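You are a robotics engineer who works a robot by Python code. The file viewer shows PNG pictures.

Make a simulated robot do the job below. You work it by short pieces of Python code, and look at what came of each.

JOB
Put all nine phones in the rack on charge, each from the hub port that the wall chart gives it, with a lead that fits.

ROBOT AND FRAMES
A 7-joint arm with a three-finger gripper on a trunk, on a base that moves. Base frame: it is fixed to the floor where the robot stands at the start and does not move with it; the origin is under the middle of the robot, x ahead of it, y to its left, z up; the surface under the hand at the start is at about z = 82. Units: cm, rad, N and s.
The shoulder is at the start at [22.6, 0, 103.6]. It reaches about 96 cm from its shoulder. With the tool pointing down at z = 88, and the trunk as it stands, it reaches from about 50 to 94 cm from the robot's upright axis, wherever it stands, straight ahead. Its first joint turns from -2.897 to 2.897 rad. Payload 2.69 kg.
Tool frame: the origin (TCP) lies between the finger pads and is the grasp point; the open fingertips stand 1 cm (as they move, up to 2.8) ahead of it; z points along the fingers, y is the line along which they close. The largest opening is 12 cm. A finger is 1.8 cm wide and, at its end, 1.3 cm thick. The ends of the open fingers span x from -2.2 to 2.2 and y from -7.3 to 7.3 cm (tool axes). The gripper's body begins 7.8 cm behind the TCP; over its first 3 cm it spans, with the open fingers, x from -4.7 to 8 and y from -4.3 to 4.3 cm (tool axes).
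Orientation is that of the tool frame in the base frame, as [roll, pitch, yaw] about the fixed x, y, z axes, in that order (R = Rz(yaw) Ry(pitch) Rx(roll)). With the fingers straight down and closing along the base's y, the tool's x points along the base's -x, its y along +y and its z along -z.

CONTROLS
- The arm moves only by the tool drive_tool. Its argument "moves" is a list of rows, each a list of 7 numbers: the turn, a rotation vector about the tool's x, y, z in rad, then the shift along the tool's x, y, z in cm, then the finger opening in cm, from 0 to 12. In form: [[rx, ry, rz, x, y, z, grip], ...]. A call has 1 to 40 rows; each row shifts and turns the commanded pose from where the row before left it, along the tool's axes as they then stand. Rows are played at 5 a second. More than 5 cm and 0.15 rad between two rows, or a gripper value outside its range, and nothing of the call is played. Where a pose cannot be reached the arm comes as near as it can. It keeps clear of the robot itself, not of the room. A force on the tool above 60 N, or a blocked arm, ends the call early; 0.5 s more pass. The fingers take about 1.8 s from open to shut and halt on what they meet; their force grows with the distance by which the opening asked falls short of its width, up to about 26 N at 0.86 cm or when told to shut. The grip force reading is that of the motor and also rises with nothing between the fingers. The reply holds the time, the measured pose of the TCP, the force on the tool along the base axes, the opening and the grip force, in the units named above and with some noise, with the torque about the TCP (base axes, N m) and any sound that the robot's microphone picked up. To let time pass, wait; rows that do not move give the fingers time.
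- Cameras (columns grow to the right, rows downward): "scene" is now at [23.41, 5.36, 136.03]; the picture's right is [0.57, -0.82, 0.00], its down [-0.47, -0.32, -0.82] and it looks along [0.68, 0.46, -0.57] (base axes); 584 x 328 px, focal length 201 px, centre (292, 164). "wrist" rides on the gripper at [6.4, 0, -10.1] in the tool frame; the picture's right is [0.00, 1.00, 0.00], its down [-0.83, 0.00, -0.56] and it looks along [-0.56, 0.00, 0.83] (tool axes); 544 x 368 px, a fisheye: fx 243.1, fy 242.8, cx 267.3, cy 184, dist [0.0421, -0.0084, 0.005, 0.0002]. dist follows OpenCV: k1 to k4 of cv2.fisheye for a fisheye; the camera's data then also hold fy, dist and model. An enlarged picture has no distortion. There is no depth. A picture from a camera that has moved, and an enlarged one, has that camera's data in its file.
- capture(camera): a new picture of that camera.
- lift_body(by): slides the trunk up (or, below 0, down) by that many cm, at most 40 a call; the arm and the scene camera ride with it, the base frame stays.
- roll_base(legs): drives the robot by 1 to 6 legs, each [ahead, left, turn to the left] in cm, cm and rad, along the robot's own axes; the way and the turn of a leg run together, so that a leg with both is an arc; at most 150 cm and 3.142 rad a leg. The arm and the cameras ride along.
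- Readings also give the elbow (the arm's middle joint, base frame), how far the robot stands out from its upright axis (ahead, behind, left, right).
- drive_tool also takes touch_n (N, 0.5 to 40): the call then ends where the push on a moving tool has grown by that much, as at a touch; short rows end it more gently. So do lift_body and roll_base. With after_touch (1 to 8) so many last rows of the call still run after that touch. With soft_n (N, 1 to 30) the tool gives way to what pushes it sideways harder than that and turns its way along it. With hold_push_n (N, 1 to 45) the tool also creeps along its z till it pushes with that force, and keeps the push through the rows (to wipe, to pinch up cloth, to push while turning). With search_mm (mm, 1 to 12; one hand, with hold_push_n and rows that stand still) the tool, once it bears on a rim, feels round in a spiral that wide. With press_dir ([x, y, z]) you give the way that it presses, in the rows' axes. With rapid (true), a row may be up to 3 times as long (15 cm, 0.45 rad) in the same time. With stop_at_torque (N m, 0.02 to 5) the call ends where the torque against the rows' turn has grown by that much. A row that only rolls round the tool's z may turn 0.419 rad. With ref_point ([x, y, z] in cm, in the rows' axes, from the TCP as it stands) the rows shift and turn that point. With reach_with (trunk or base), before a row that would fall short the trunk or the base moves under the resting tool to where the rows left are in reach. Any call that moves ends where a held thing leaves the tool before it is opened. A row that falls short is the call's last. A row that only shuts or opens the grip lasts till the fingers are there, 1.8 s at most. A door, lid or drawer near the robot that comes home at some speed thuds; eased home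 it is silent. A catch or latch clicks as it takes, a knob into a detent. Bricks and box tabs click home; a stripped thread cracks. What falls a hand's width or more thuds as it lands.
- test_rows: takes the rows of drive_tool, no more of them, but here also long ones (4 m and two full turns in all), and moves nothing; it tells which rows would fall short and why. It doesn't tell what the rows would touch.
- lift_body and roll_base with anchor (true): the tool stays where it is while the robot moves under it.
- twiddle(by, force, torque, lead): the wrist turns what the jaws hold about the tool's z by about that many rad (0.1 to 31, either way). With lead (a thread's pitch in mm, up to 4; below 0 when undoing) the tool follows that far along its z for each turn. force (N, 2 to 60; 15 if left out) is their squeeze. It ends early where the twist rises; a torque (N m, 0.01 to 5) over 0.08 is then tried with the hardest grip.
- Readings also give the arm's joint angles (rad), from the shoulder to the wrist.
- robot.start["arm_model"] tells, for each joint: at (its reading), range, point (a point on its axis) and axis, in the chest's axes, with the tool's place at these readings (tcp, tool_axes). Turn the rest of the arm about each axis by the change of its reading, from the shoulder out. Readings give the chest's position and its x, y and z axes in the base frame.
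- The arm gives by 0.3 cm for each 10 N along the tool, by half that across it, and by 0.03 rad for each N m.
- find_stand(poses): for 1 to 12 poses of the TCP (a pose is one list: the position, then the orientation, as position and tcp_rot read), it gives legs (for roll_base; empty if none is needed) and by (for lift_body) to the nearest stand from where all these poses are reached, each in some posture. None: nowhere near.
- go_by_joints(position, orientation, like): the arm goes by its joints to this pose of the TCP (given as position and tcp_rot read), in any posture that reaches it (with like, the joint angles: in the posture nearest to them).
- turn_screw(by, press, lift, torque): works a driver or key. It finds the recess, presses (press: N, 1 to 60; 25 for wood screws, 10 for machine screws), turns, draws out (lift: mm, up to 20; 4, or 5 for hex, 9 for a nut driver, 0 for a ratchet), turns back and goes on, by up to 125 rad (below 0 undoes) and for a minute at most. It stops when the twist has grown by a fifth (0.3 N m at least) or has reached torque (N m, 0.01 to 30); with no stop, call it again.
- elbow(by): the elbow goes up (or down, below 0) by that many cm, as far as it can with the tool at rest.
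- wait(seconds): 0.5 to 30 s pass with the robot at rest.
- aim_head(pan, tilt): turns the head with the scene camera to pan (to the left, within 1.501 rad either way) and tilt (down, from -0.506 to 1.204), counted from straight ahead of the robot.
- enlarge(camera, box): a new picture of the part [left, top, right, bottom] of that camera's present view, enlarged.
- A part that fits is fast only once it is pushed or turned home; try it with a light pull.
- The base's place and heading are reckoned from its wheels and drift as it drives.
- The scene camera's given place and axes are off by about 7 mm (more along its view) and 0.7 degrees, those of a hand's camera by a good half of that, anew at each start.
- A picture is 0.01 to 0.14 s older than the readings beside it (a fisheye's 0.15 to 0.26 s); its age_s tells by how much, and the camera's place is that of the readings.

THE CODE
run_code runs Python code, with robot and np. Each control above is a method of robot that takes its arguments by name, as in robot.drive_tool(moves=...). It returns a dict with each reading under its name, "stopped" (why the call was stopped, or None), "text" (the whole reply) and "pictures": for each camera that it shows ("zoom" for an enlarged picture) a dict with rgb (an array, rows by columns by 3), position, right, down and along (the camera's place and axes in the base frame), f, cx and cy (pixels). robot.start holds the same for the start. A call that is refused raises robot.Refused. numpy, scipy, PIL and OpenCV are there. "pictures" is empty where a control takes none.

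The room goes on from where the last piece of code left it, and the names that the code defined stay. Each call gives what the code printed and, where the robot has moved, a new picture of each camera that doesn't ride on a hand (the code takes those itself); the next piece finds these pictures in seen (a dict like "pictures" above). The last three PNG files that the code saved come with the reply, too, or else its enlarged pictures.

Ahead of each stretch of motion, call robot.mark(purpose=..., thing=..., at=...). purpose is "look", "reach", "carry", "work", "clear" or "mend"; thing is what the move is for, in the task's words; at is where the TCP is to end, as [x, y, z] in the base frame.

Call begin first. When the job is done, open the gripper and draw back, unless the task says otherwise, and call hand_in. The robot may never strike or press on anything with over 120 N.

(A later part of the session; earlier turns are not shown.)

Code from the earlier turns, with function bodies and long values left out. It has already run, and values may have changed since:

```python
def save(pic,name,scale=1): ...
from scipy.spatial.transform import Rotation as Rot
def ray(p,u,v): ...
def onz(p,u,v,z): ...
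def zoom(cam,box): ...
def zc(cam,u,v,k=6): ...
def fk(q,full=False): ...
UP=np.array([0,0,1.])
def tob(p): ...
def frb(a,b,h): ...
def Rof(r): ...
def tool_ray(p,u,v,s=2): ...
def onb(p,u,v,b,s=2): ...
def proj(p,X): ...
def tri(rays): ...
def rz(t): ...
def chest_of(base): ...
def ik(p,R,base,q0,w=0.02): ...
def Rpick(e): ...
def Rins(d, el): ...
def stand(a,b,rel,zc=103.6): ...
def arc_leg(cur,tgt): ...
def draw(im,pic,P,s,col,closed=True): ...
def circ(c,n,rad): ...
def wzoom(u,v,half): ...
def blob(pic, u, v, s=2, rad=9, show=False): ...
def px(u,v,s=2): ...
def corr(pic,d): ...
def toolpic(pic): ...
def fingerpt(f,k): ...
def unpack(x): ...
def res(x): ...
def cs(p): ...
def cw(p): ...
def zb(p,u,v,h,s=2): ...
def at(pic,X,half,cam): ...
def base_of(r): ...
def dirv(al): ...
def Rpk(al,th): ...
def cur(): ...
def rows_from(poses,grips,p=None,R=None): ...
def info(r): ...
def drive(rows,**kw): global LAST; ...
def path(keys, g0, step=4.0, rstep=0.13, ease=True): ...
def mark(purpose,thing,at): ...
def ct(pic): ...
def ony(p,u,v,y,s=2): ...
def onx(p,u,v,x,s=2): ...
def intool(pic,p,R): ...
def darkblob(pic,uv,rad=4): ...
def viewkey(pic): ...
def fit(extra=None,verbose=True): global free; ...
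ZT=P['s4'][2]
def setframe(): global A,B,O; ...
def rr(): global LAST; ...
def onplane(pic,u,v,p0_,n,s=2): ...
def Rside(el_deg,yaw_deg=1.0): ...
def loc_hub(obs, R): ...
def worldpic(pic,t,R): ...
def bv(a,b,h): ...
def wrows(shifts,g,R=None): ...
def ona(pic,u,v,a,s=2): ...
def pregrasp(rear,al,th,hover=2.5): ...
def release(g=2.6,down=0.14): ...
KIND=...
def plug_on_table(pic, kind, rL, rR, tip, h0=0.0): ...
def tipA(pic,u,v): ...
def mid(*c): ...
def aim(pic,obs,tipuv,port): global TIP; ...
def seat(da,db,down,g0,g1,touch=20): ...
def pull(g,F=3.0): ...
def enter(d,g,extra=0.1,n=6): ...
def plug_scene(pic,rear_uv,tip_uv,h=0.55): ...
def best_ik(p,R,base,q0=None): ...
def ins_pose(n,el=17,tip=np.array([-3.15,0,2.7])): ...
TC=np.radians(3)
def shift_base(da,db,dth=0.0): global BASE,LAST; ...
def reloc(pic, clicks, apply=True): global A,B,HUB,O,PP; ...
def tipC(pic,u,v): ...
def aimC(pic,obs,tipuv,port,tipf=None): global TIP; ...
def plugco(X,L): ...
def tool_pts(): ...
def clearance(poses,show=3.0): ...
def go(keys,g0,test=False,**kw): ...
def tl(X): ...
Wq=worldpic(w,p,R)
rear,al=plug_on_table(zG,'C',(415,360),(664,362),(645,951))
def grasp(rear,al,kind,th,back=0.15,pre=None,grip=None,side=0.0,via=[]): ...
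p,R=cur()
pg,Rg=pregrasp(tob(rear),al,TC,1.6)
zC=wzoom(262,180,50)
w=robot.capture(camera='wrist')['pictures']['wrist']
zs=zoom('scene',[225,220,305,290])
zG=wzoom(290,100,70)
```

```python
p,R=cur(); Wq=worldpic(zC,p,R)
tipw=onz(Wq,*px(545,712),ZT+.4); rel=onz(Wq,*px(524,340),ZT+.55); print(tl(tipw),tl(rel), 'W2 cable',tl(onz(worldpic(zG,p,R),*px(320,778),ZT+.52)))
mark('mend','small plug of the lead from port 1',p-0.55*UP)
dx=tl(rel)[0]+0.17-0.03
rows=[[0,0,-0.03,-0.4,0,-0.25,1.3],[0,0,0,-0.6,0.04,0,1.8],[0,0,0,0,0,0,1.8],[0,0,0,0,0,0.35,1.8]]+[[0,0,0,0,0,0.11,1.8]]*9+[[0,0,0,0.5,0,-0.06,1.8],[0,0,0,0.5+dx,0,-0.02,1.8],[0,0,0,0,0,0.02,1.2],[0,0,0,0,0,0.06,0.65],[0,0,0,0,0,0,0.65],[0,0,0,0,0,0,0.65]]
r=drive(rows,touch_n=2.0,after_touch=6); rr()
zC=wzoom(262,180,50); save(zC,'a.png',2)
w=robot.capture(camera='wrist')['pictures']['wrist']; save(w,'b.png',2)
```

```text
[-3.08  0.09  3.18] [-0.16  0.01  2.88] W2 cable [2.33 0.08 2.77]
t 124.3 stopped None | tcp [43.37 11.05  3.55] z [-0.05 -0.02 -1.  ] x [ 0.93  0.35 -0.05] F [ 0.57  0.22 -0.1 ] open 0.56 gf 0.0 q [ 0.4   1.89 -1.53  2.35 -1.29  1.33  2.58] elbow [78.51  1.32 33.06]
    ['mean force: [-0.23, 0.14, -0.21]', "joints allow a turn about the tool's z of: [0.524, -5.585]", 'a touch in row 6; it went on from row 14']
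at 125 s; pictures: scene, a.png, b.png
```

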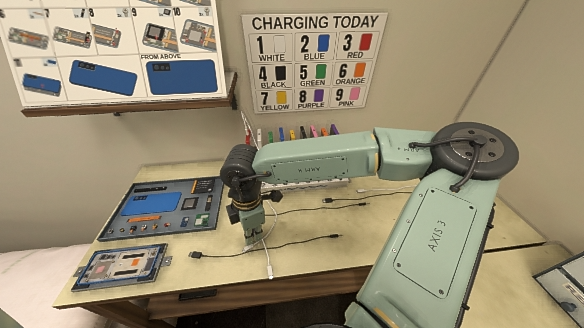

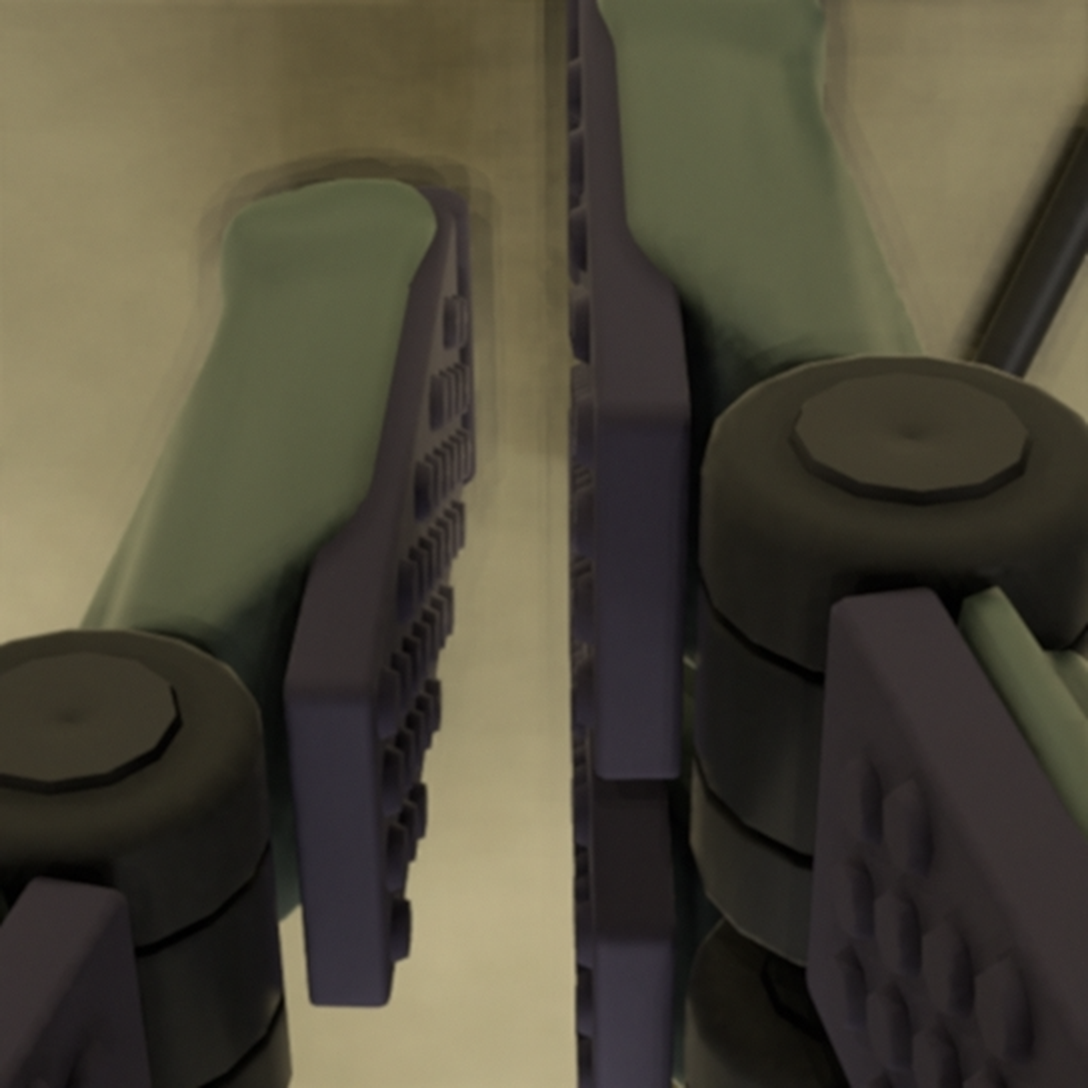

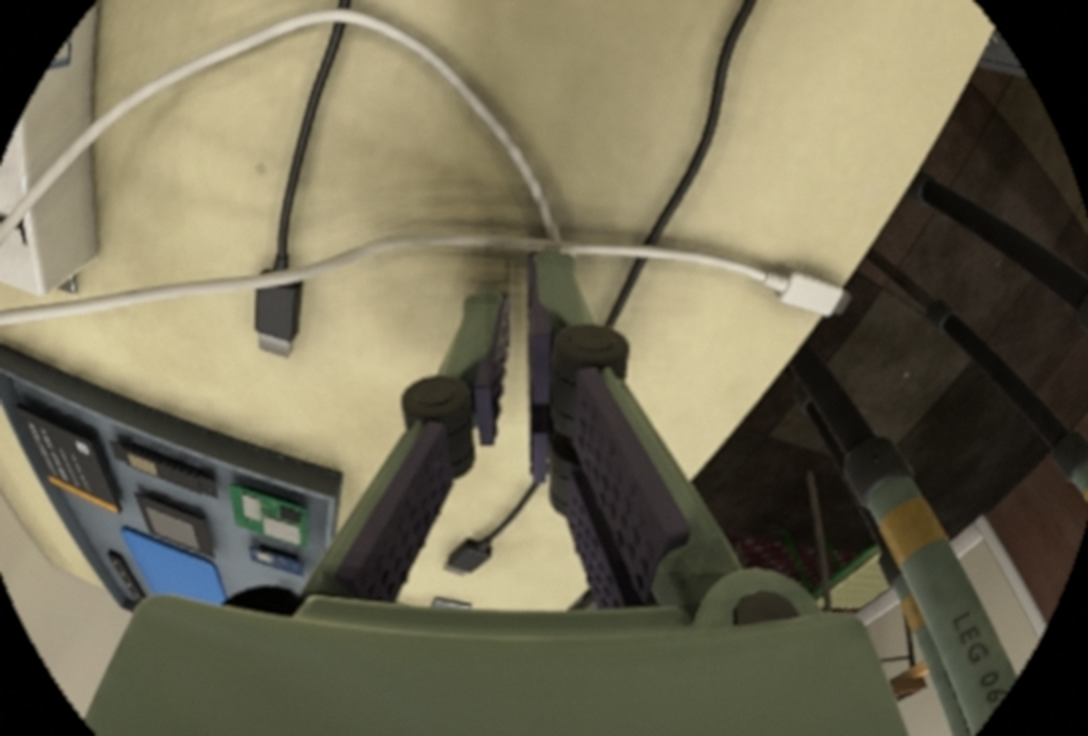

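```python
r=drive([[0,0,0,0,0,-0.7,1.2],[0,0,0.05,-0.8,1.3,-0.4,2.0],[0,0,0,0,0,0,2.0]]); LAST=robot.wait(seconds=2.0)
zG=wzoom(262,150,60); save(zG,'a.png',2)
w=robot.capture(camera='wrist')['pictures']['wrist']; save(w,'b.png',2)
```

```text
t 125.6 stopped None | tcp [43.19  9.61  4.65] z [-0.05 -0.01 -1.  ] x [ 0.95  0.3  -0.05] F [-0.31  0.51 -0.1 ] open 2.06 gf 0.0 q [ 0.42  1.92 -1.49  2.39 -1.25  1.33  2.66] elbow [78.84  0.87 34.16]
    ["joints allow a turn about the tool's z of: [0.349, -5.76]"]
at 128 s; pictures: scene, a.png, b.png
```

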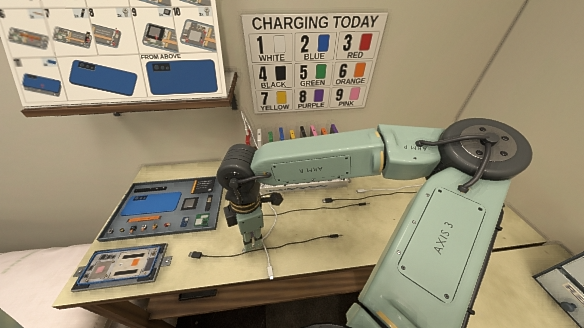

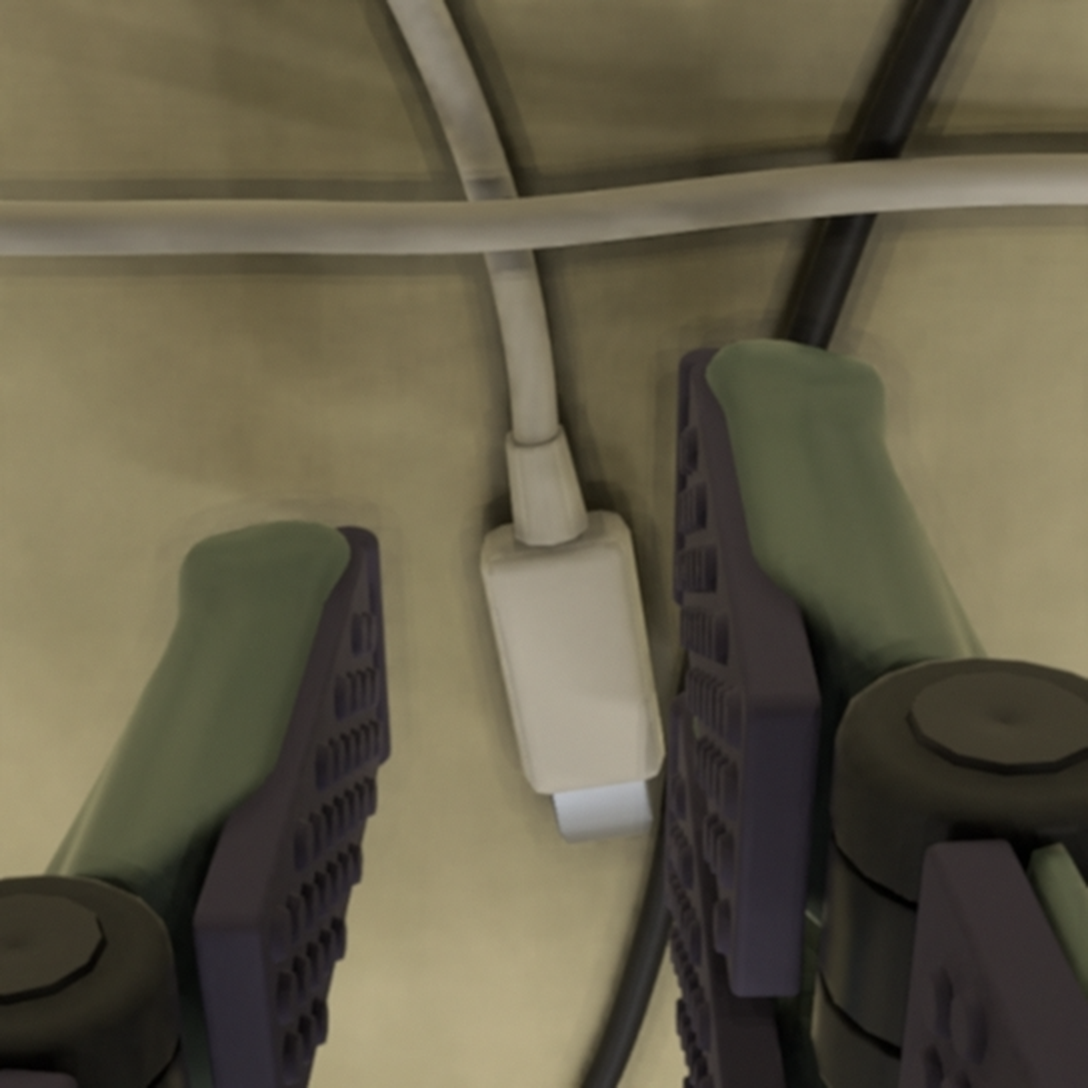

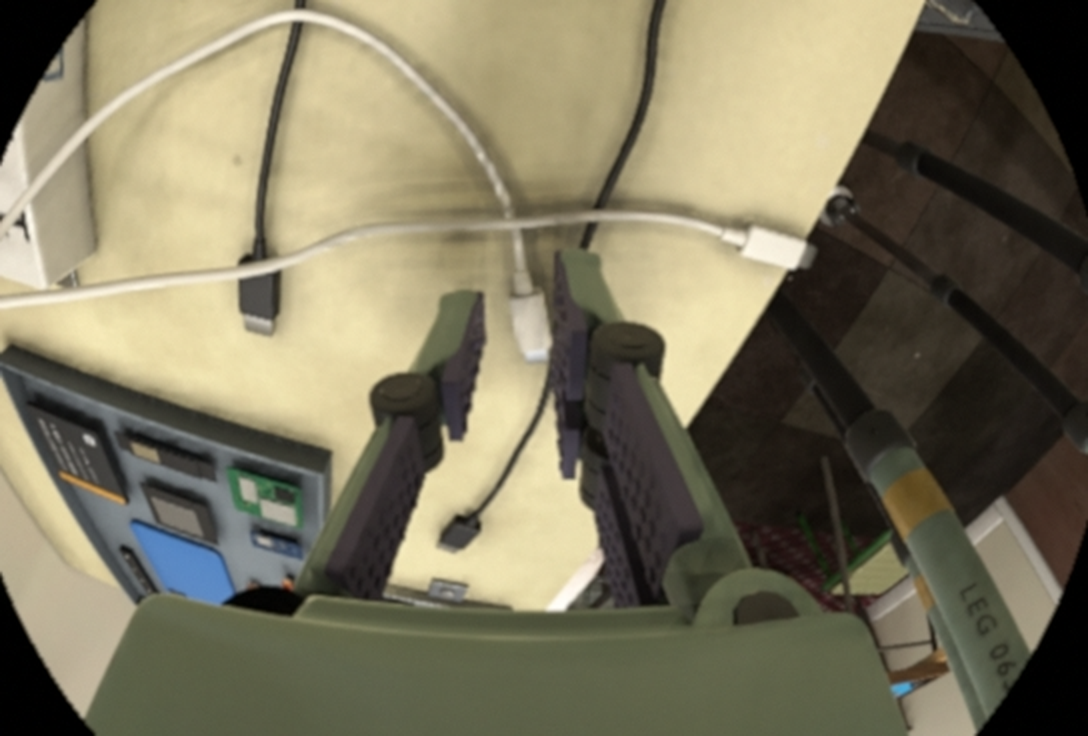

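```python
rear,al=plug_on_table(zG,'C',(482,570),(631,550),(608,838))
p,R=cur(); Rg=Rpk(al,0); F=rear-0.1*dirv(al); pg=F+(2.78+0.35)*UP
poses=[(pg+0.9*UP,Rot.from_rotvec(0.5*Rot.from_matrix(Rg@R.T).as_rotvec()).as_matrix()@R),(pg+0.7*UP,Rg),(pg+0.3*UP,Rg)]+[(pg+(0.3-0.08*i)*UP,Rg) for i in range(1,9)]
rows=rows_from(poses,[1.9]*len(poses))+[[0,0,0,0,-0.4,-0.04,1.6],[0,0,0,0,-0.9,0,1.6],[0,0,0,0,-0.9,0,1.6],[0,0,0,0,-0.3,0,1.6]]
r=drive(rows,touch_n=1.5,after_touch=4); rr()
zG=wzoom(262,150,60); save(zG,'a.png',2)
```

```text
width 1.16 length 2.84 rear [43.08  9.47  0.  ] azimuth -153.7 in tool [0.12 0.16 4.65]
t 131.4 stopped None | tcp [42.21 11.37  3.27] z [ 0.01 -0.   -1.  ] x [0.9  0.44 0.  ] F [ 1.   -1.27  2.4 ] open 1.57 gf 0.7 q [ 0.33  1.92 -1.56  2.33 -1.3   1.35  2.54] elbow [76.77  3.1  33.8 ]
    ["joints allow a turn about the tool's z of: [0.524, -5.585]", 'a touch in row 12; it went on from row 13']
at 132 s; pictures: scene, a.png
```

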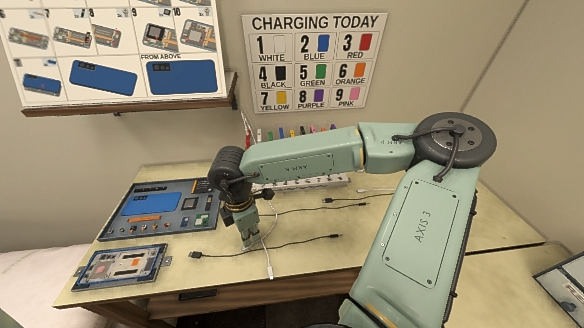

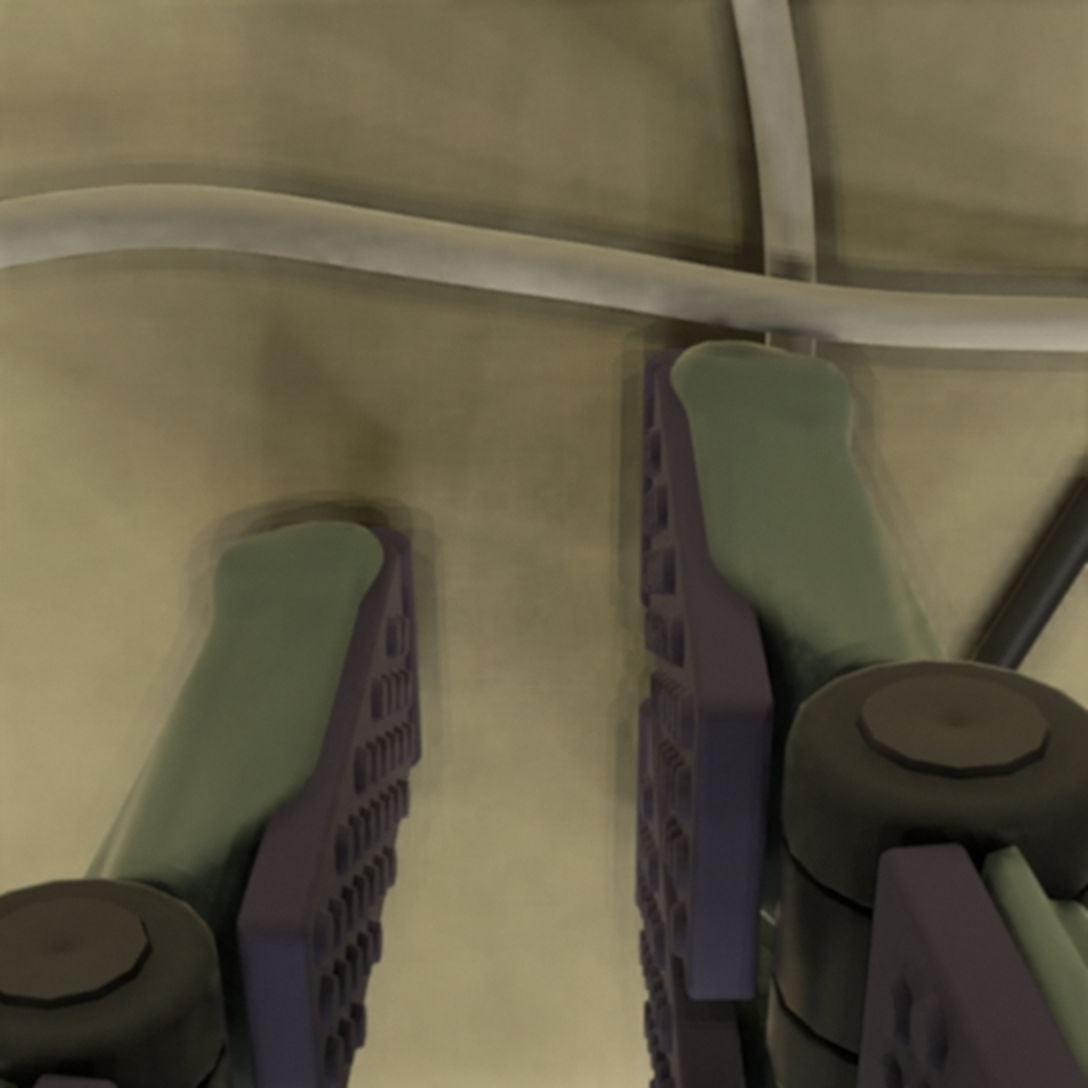

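```python
w=robot.capture(camera='wrist')['pictures']['wrist']; save(w,'b.png',2)
zs=zoom('scene',[225,215,305,290]); save(zs,'a.png',2)
p,R=cur(); Wq=worldpic(zG,p,R); print('W2 cable',[tl(onz(Wq,*px(u,v),ZT+.52)) for u,v in [(500,262),(790,305),(1050,322)]],'W3 cable',tl(onz(Wq,*px(790,330),ZT+.2)))
```

```text
W2 cable [array([ 2.76, -0.14,  2.76]), array([2.48, 1.72, 2.77]), array([2.37, 3.41, 2.78])] W3 cable [2.2  1.76 3.09]
at 132 s; pictures: b.png, a.png
```

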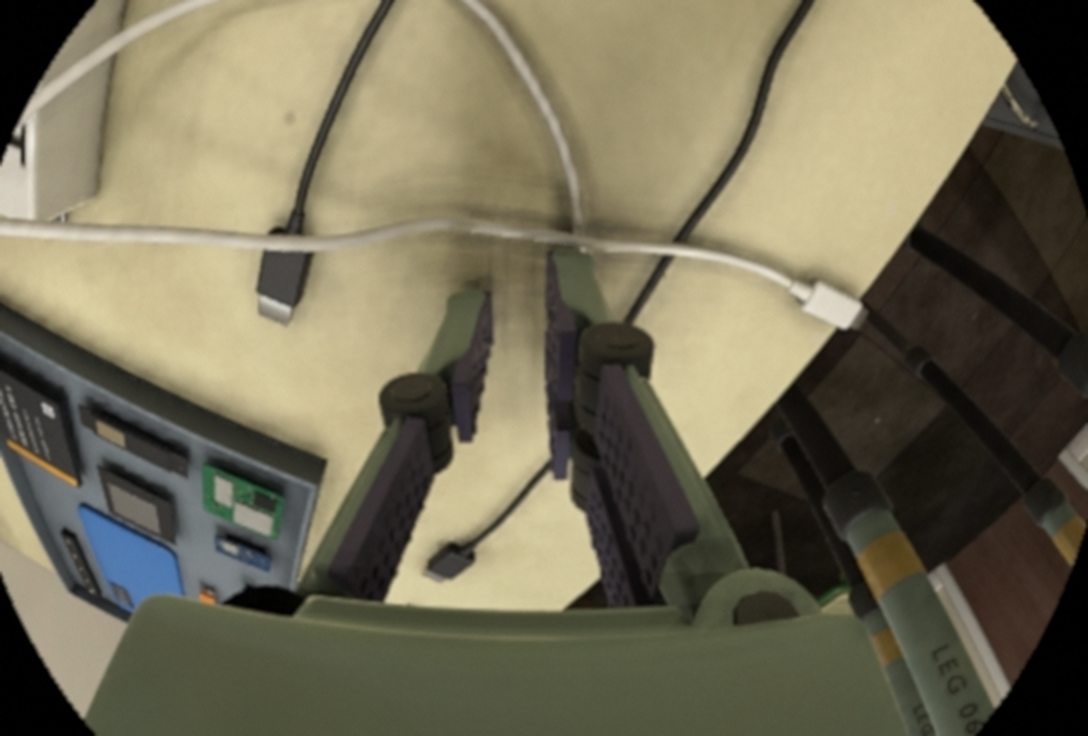

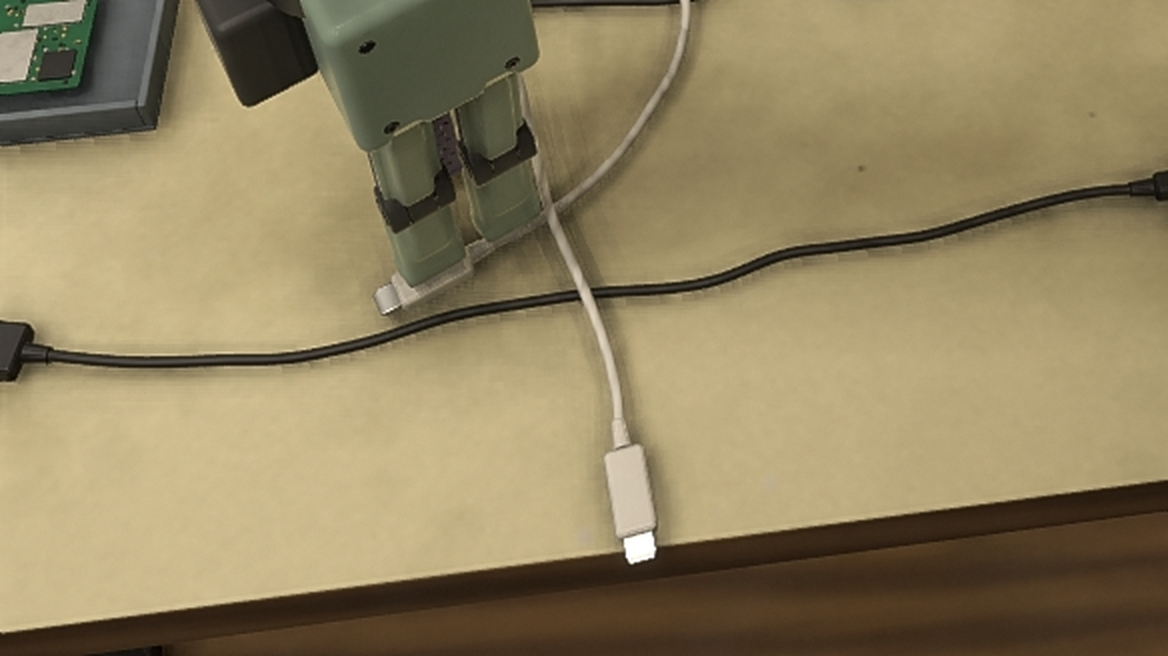

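```python
mark('mend','small plug of the lead from port 1',cur()[0]+cur()[1]@[-1.0,1.8,0.1])
r=drive([[0,0,0,0,0,-0.5,1.8],[0,0,0,-1.0,1.8,-0.15,1.8],[0,0,0,0,0,0,1.8]]); rr()
zG=wzoom(262,150,60); save(zG,'a.png',2)
zs=zoom('scene',[225,215,305,290]); save(zs,'b.png',2)
```

```text
t 132.8 stopped None | tcp [42.11  9.42  3.9 ] z [ 0.  0. -1.] x [0.9  0.44 0.01] F [ 0.05 -0.09 -0.4 ] open 1.76 gf 0.1 q [ 0.34  1.93 -1.52  2.39 -1.29  1.34  2.58] elbow [77.1   2.44 34.64]
    ["joints allow a turn about the tool's z of: [0.524, -5.585]"]
at 133 s; pictures: scene, a.png, b.png
```

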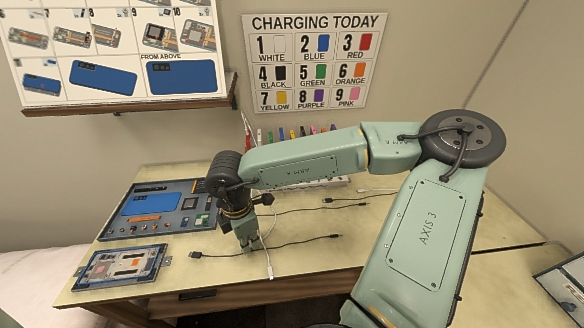

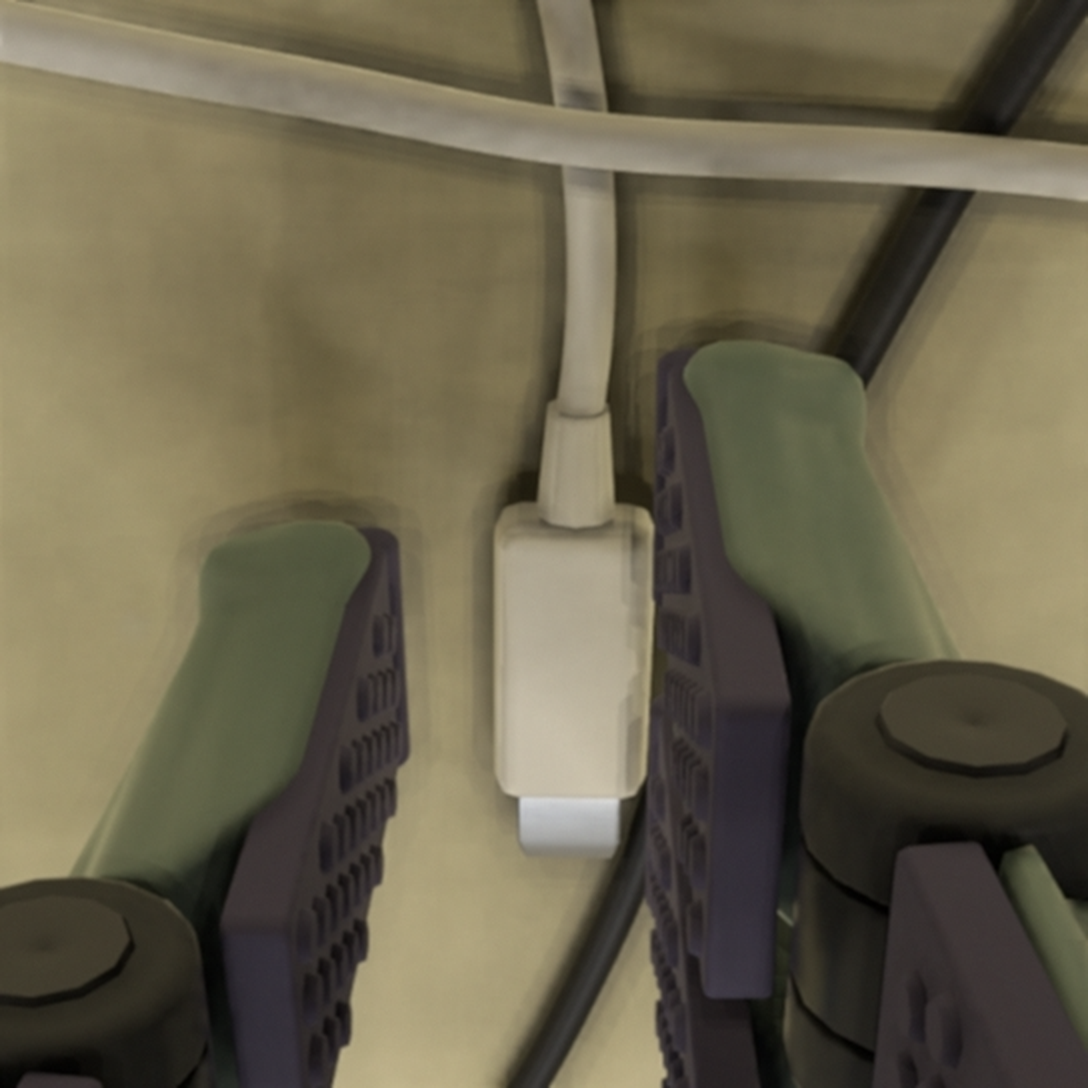

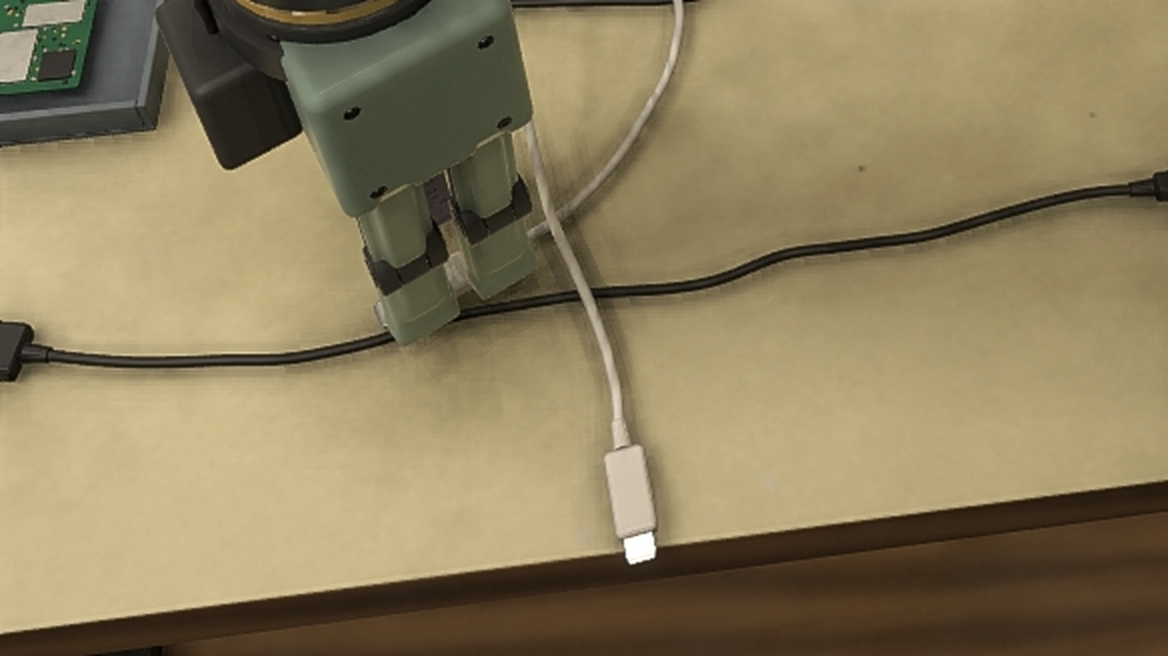

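```python
rear,al=plug_on_table(zG,'C',(494,535),(654,538),(567,856))
p,R=cur(); y=tl(rear)[1]
rows=[[0,0,0.03,0,y,0.2,1.8],[0,0,0,0,0,0.2,1.8]]+[[0,0,0,0,0,0.1,1.8]]*10+[[0,0,0,0,0,0.04,1.2],[0,0,0,0,0,0.06,0.7],[0,0,0,0,0,0,0.7],[0,0,0,0,0,0,0.7]]
r=drive(rows,touch_n=3.0,after_touch=4); rr()
zG=wzoom(262,150,60); save(zG,'a.png',2)
```

```text
width 1.15 length 2.92 rear [42.85  9.42  0.  ] azimuth -154.9 in tool [0.63 0.32 3.92]
t 137.2 stopped None | tcp [42.28  9.16  3.27] z [ 0.  0. -1.] x [0.91 0.42 0.  ] F [0.81 0.02 3.  ] open 0.76 gf 0.6 q [ 0.35  1.93 -1.54  2.4  -1.3   1.33  2.62] elbow [76.7   2.42 34.78]
    ['mean force: [0.96, 0.17, 2.46]', "joints allow a turn about the tool's z of: [0.349, -5.585]", 'a touch in row 10; it went on from row 13']
at 138 s; pictures: scene, a.png
```

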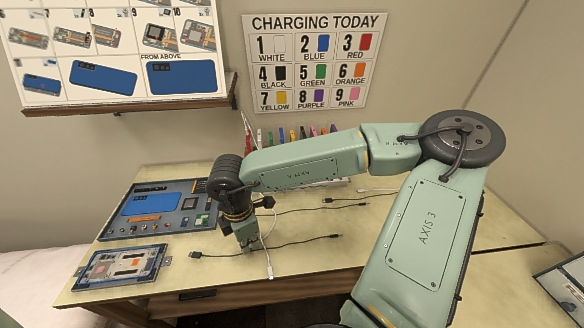

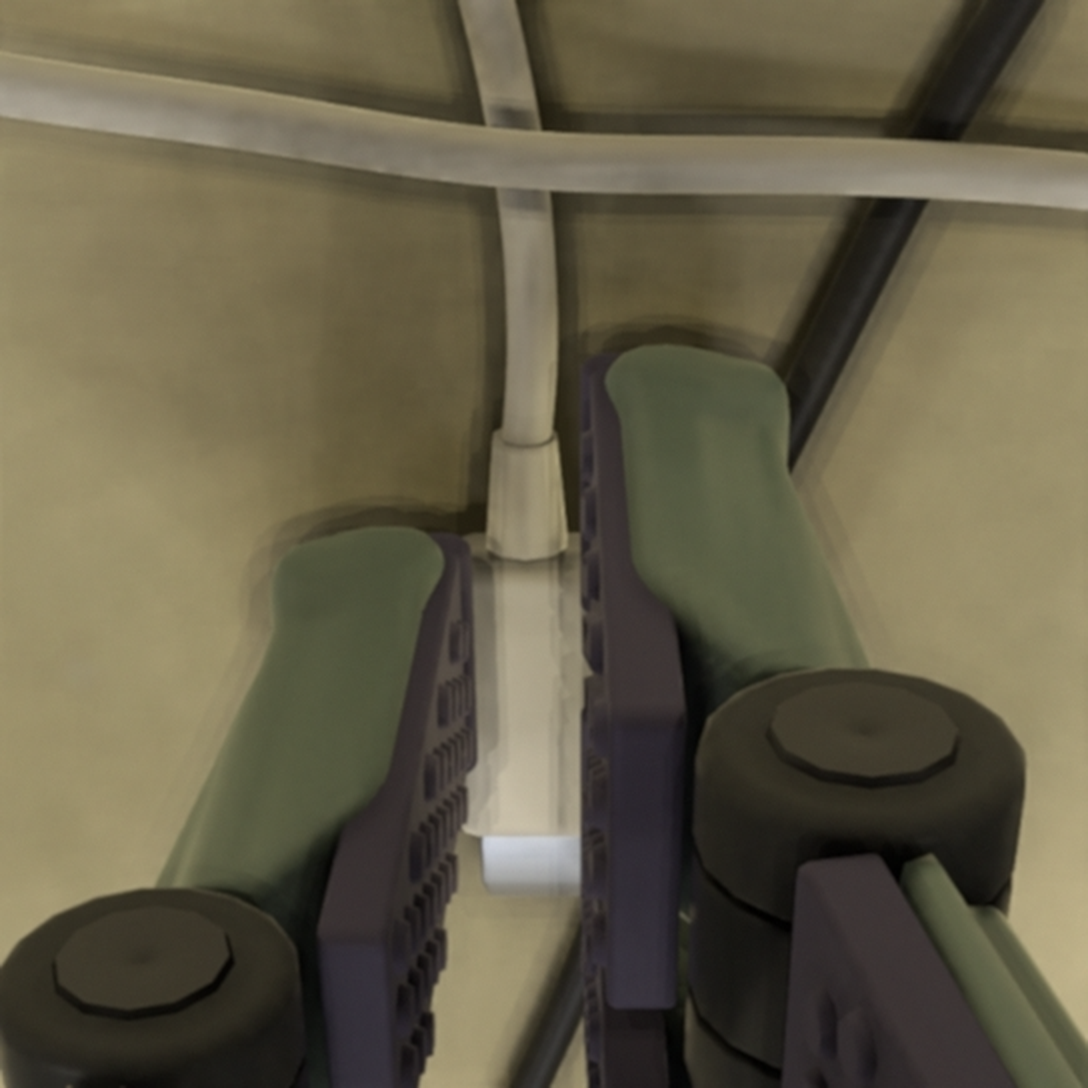

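```python
w=robot.capture(camera='wrist')['pictures']['wrist']
p,R=cur(); Sq=cs(zs); print('K1 in tool',[tl(onz(Sq,*px(u,v),ZT+.17)) for u,v in [(270,359),(320,354),(385,340),(470,313),(560,297)]],'plug tip by head',tl(onz(Sq,*px(378,315),ZT+.4)))
mark('mend','black lead lying against the plug to be gripped',p+R@[-5,3.3,0.4])
r=drive([[0,0,0,0,0,-0.7,1.2],[0,0,0,-2.5,-0.2,-0.1,2.4],[0,0,0,-2.5,-0.2,0,3.0],[0,0,0,0,0,0,3.0]]); rr()
w=robot.capture(camera='wrist')['pictures']['wrist']; save(w,'a.png',2)
p,R=cur(); Wq=worldpic(w,p,R)
```

```text
K1 in tool [array([-5.39, -0.45,  3.08]), array([-4.06,  0.2 ,  3.09]), array([-2.25,  0.82,  3.09]), array([0.26, 1.39, 3.1 ]), array([2.81, 2.38, 3.12])] plug tip by head [-2.16  0.1   2.86]
t 139.0 stopped None | tcp [37.58  7.35  4.02] z [ 0.  0. -1.] x [0.91 0.41 0.  ] F [-0.93 -0.21  0.5 ] open 3.02 gf 0.1 q [ 0.19  1.94 -1.52  2.39 -1.28  1.34  2.77] elbow [72.94  5.87 34.68]
    ["joints allow a turn about the tool's z of: [0.175, -5.76]"]
at 139 s; pictures: scene, a.png
```

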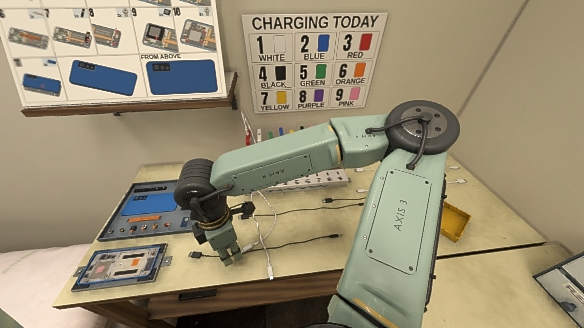

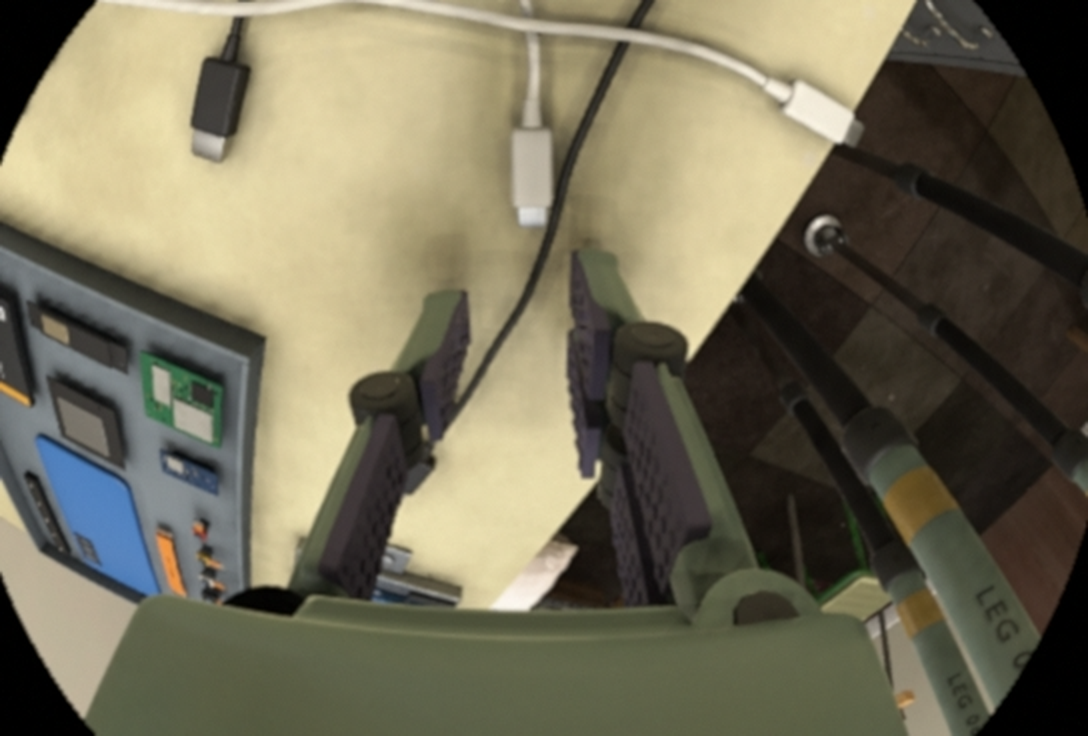

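```python
rows=[[0,0,0,0,0,0.5,3.0],[0,0,0,0,0,0.3,3.0]]+[[0,0,0,0,0,0.1,3.0]]*9+[[0,0,0,0,0.8,-0.03,2.4],[0,0,0,0,1.3,0.02,1.8],[0,0,0,0,1.3,0,1.8],[0,0,0,0,0.55,0,1.8]]
r=drive(rows,touch_n=1.5,after_touch=4)
p,R=cur(); mark('reach','small plug of the lead from port 1, for the white phone',rear+2.8*UP)
pg,Rg=pregrasp(tob(rear)+0.4*np.array([np.cos(al),np.sin(al),0]),al,TC,1.5)
r=drive(rows_from([(p+0.9*UP+0.2*R[:,1],R),(0.7*p+0.3*pg+1.3*UP,R),(0.2*p+0.8*pg+0.4*UP,Rg),(pg,Rg),(pg,Rg)],[1.8]*5)); rr()
zG=wzoom(262,150,60); save(zG,'a.png',2)
zs=zoom('scene',[225,215,305,290]); save(zs,'b.png',2)
```

```text
t 142.9 stopped None | tcp [39.12  3.89  2.95] z [ 0.  0. -1.] x [0.91 0.42 0.  ] F [ 0.14 -0.03  0.3 ] open 1.78 gf 0.1 q [ 0.24  1.94 -1.51  2.51 -1.3   1.31  2.84] elbow [74.14  4.63 35.27]
    ["joints allow a turn about the tool's z of: [0.175, -5.934]", 'a touch in row 8; it went on from row 12']
t 144.3 stopped None | tcp [42.92  9.45  4.45] z [-0.05 -0.03 -1.  ] x [ 0.91  0.42 -0.05] F [ 0.84  0.16 -0.2 ] open 1.78 gf 0.1 q [ 0.41  1.88 -1.49  2.38 -1.26  1.36  2.55] elbow [78.73  1.41 32.99]
    ["joints allow a turn about the tool's z of: [0.524, -5.585]"]
at 145 s; pictures: scene, a.png, b.png
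```

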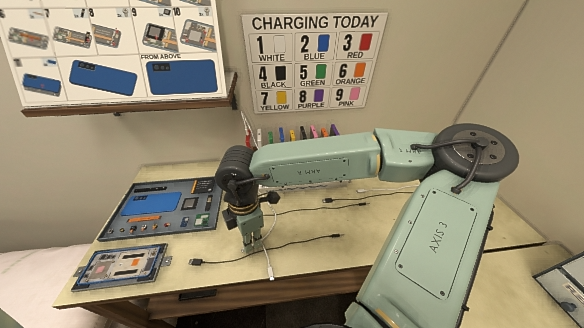

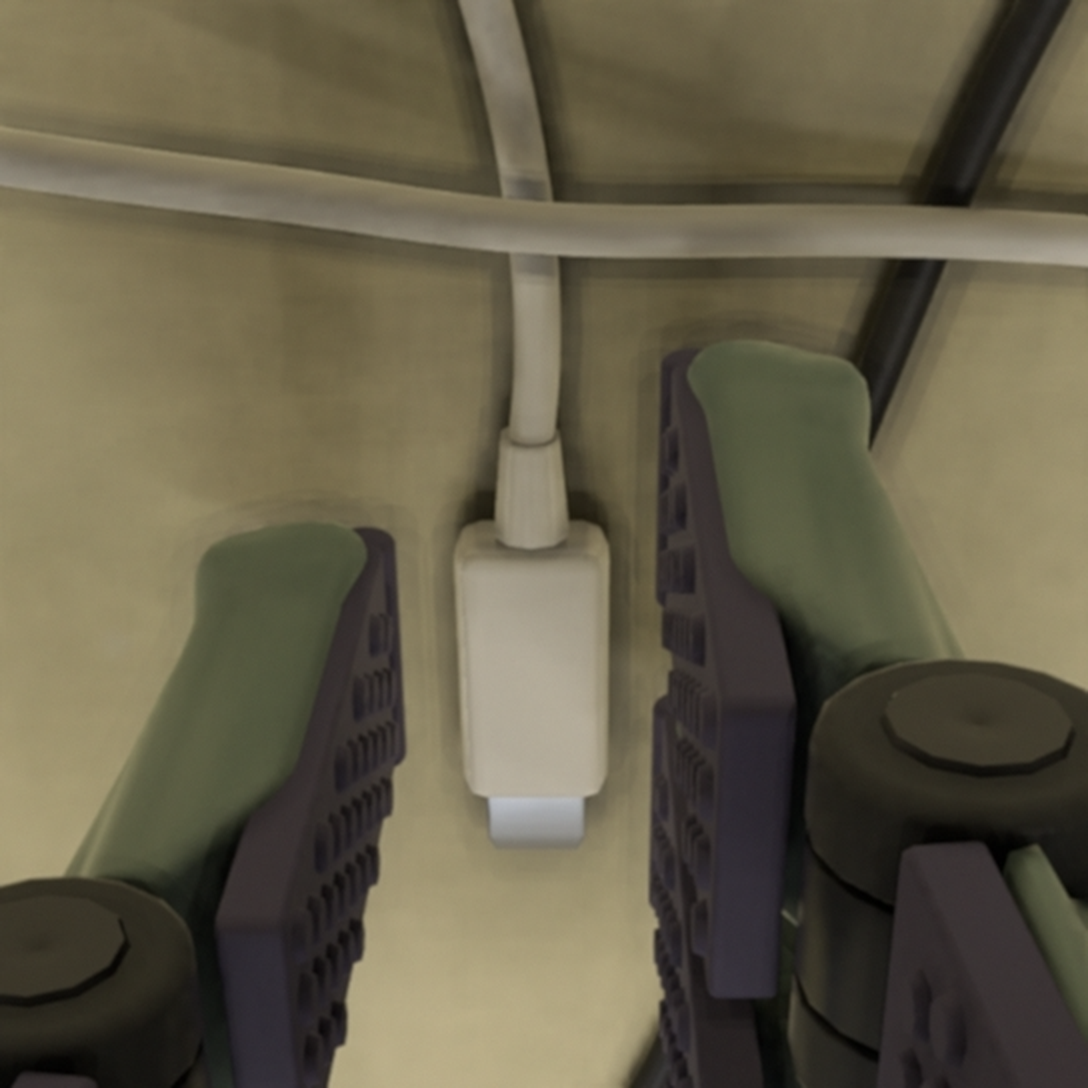

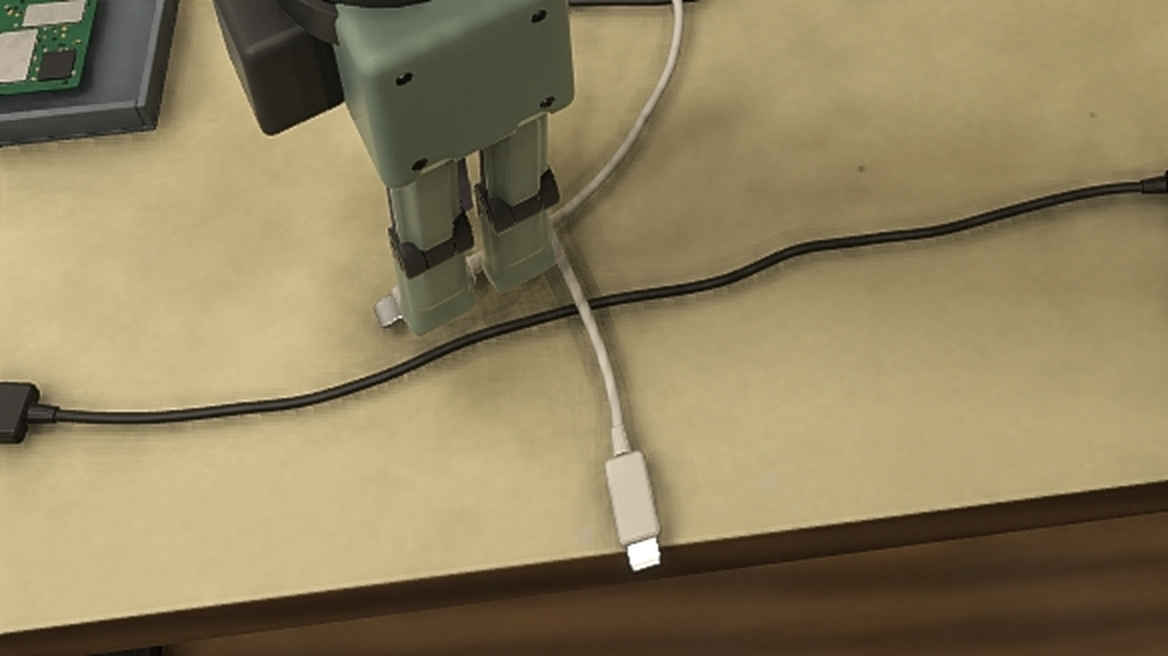

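```python
rear,al=plug_on_table(zG,'C',(455,558),(609,556),(537,848))
p,R=cur(); Sq=cs(zs); Wq=worldpic(zG,p,R)
Lw=(tob(rear),al)
off=plugco(zb(Sq,378,316,.4),Lw)-[2.85,0]; print('head offset',off)
print('K1 by head (s,l)',[plugco(zb(Sq,u,v,.17),Lw)-off for u,v in [(330,394),(370,381),(410,365),(450,347),(490,333),(530,322),(580,311)]])
print('K1 by wrist',[plugco(zb(Wq,u,v,.17),Lw) for u,v in [(960,170),(915,275),(880,375),(657,1075)]])
print('W2',[plugco(zb(Wq,u,v,.52),Lw) for u,v in [(535,228),(700,231),(900,232)]])
```

```text
width 1.16 length 2.90 rear [42.9   9.44  0.  ] azimuth -155.1 in tool [ 0.24 -0.01  4.45]
head offset [-0.02  0.11]
K1 by head (s,l) [array([4.9 , 1.34]), array([3.76, 1.6 ]), array([2.58, 1.79]), array([1.36, 1.92]), array([0.16, 2.16]), array([-1. ,  2.5]), array([-2.44,  3.  ])]
K1 by wrist [array([-2.74,  2.96]), array([-1.99,  2.73]), array([-1.24,  2.55]), array([5.72, 1.08])]
W2 [array([-2.45,  0.06]), array([-2.43,  1.18]), array([-2.43,  2.54])]
at 145 s; pictures: none, as the robot has not moved
```

```python
p,R=cur(); Rg=Rpk(al,TC); F=rear+2.17*np.sin(TC)*UP+0.12*dirv(al)-0.1*Rg[:,1]; pg=F-2.75*Rg[:,2]
poses=[(pg+1.1*UP,Rg),(pg+0.9*UP,Rg),(pg+0.7*UP,Rg)]+[(pg+(0.7-0.12*i)*UP,Rg) for i in range(1,11)]
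r=drive(rows_from(poses,[1.45]*len(poses)),touch_n=5.0); rr(); info(LAST)
zG=wzoom(262,150,60); save(zG,'a.png',2)
zs=zoom('scene',[235,235,285,270]); save(zs,'b.png',2)
```

```text
t 147.4 stopped stopped in row 11: the force on the tool changed by as much as was asked; the commanded pose now lies on the row's line, as far along as the tool got | tcp [42.86  9.33  2.81] z [-0.05 -0.03 -1.  ] x [ 0.91  0.42 -0.05] F [ 0.53  0.09 -0.5 ] open 1.41 gf 0.0 q [ 0.4   1.87 -1.53  2.39 -1.31  1.34  2.56] elbow [78.52  1.5  32.31]
    ["joints allow a turn about the tool's z of: [0.524, -5.585]", "stopped in row 11: the force on the tool changed by as much as was asked; the commanded pose now lies on the row's line, as far along as the tool got"]
t 147.9 stopped None | tcp [42.72  9.33  3.01] z [-0.05 -0.02 -1.  ] x [ 0.91  0.42 -0.05] F [-0.1   0.17  0.4 ] open 1.41 gf 0.1 q [ 0.4   1.87 -1.53  2.39 -1.3   1.34  2.56] elbow [78.23  1.23 32.49]
    ['mean force: [0.04, -0.08, 0.13]']
at 148 s; pictures: scene, a.png, b.png
```

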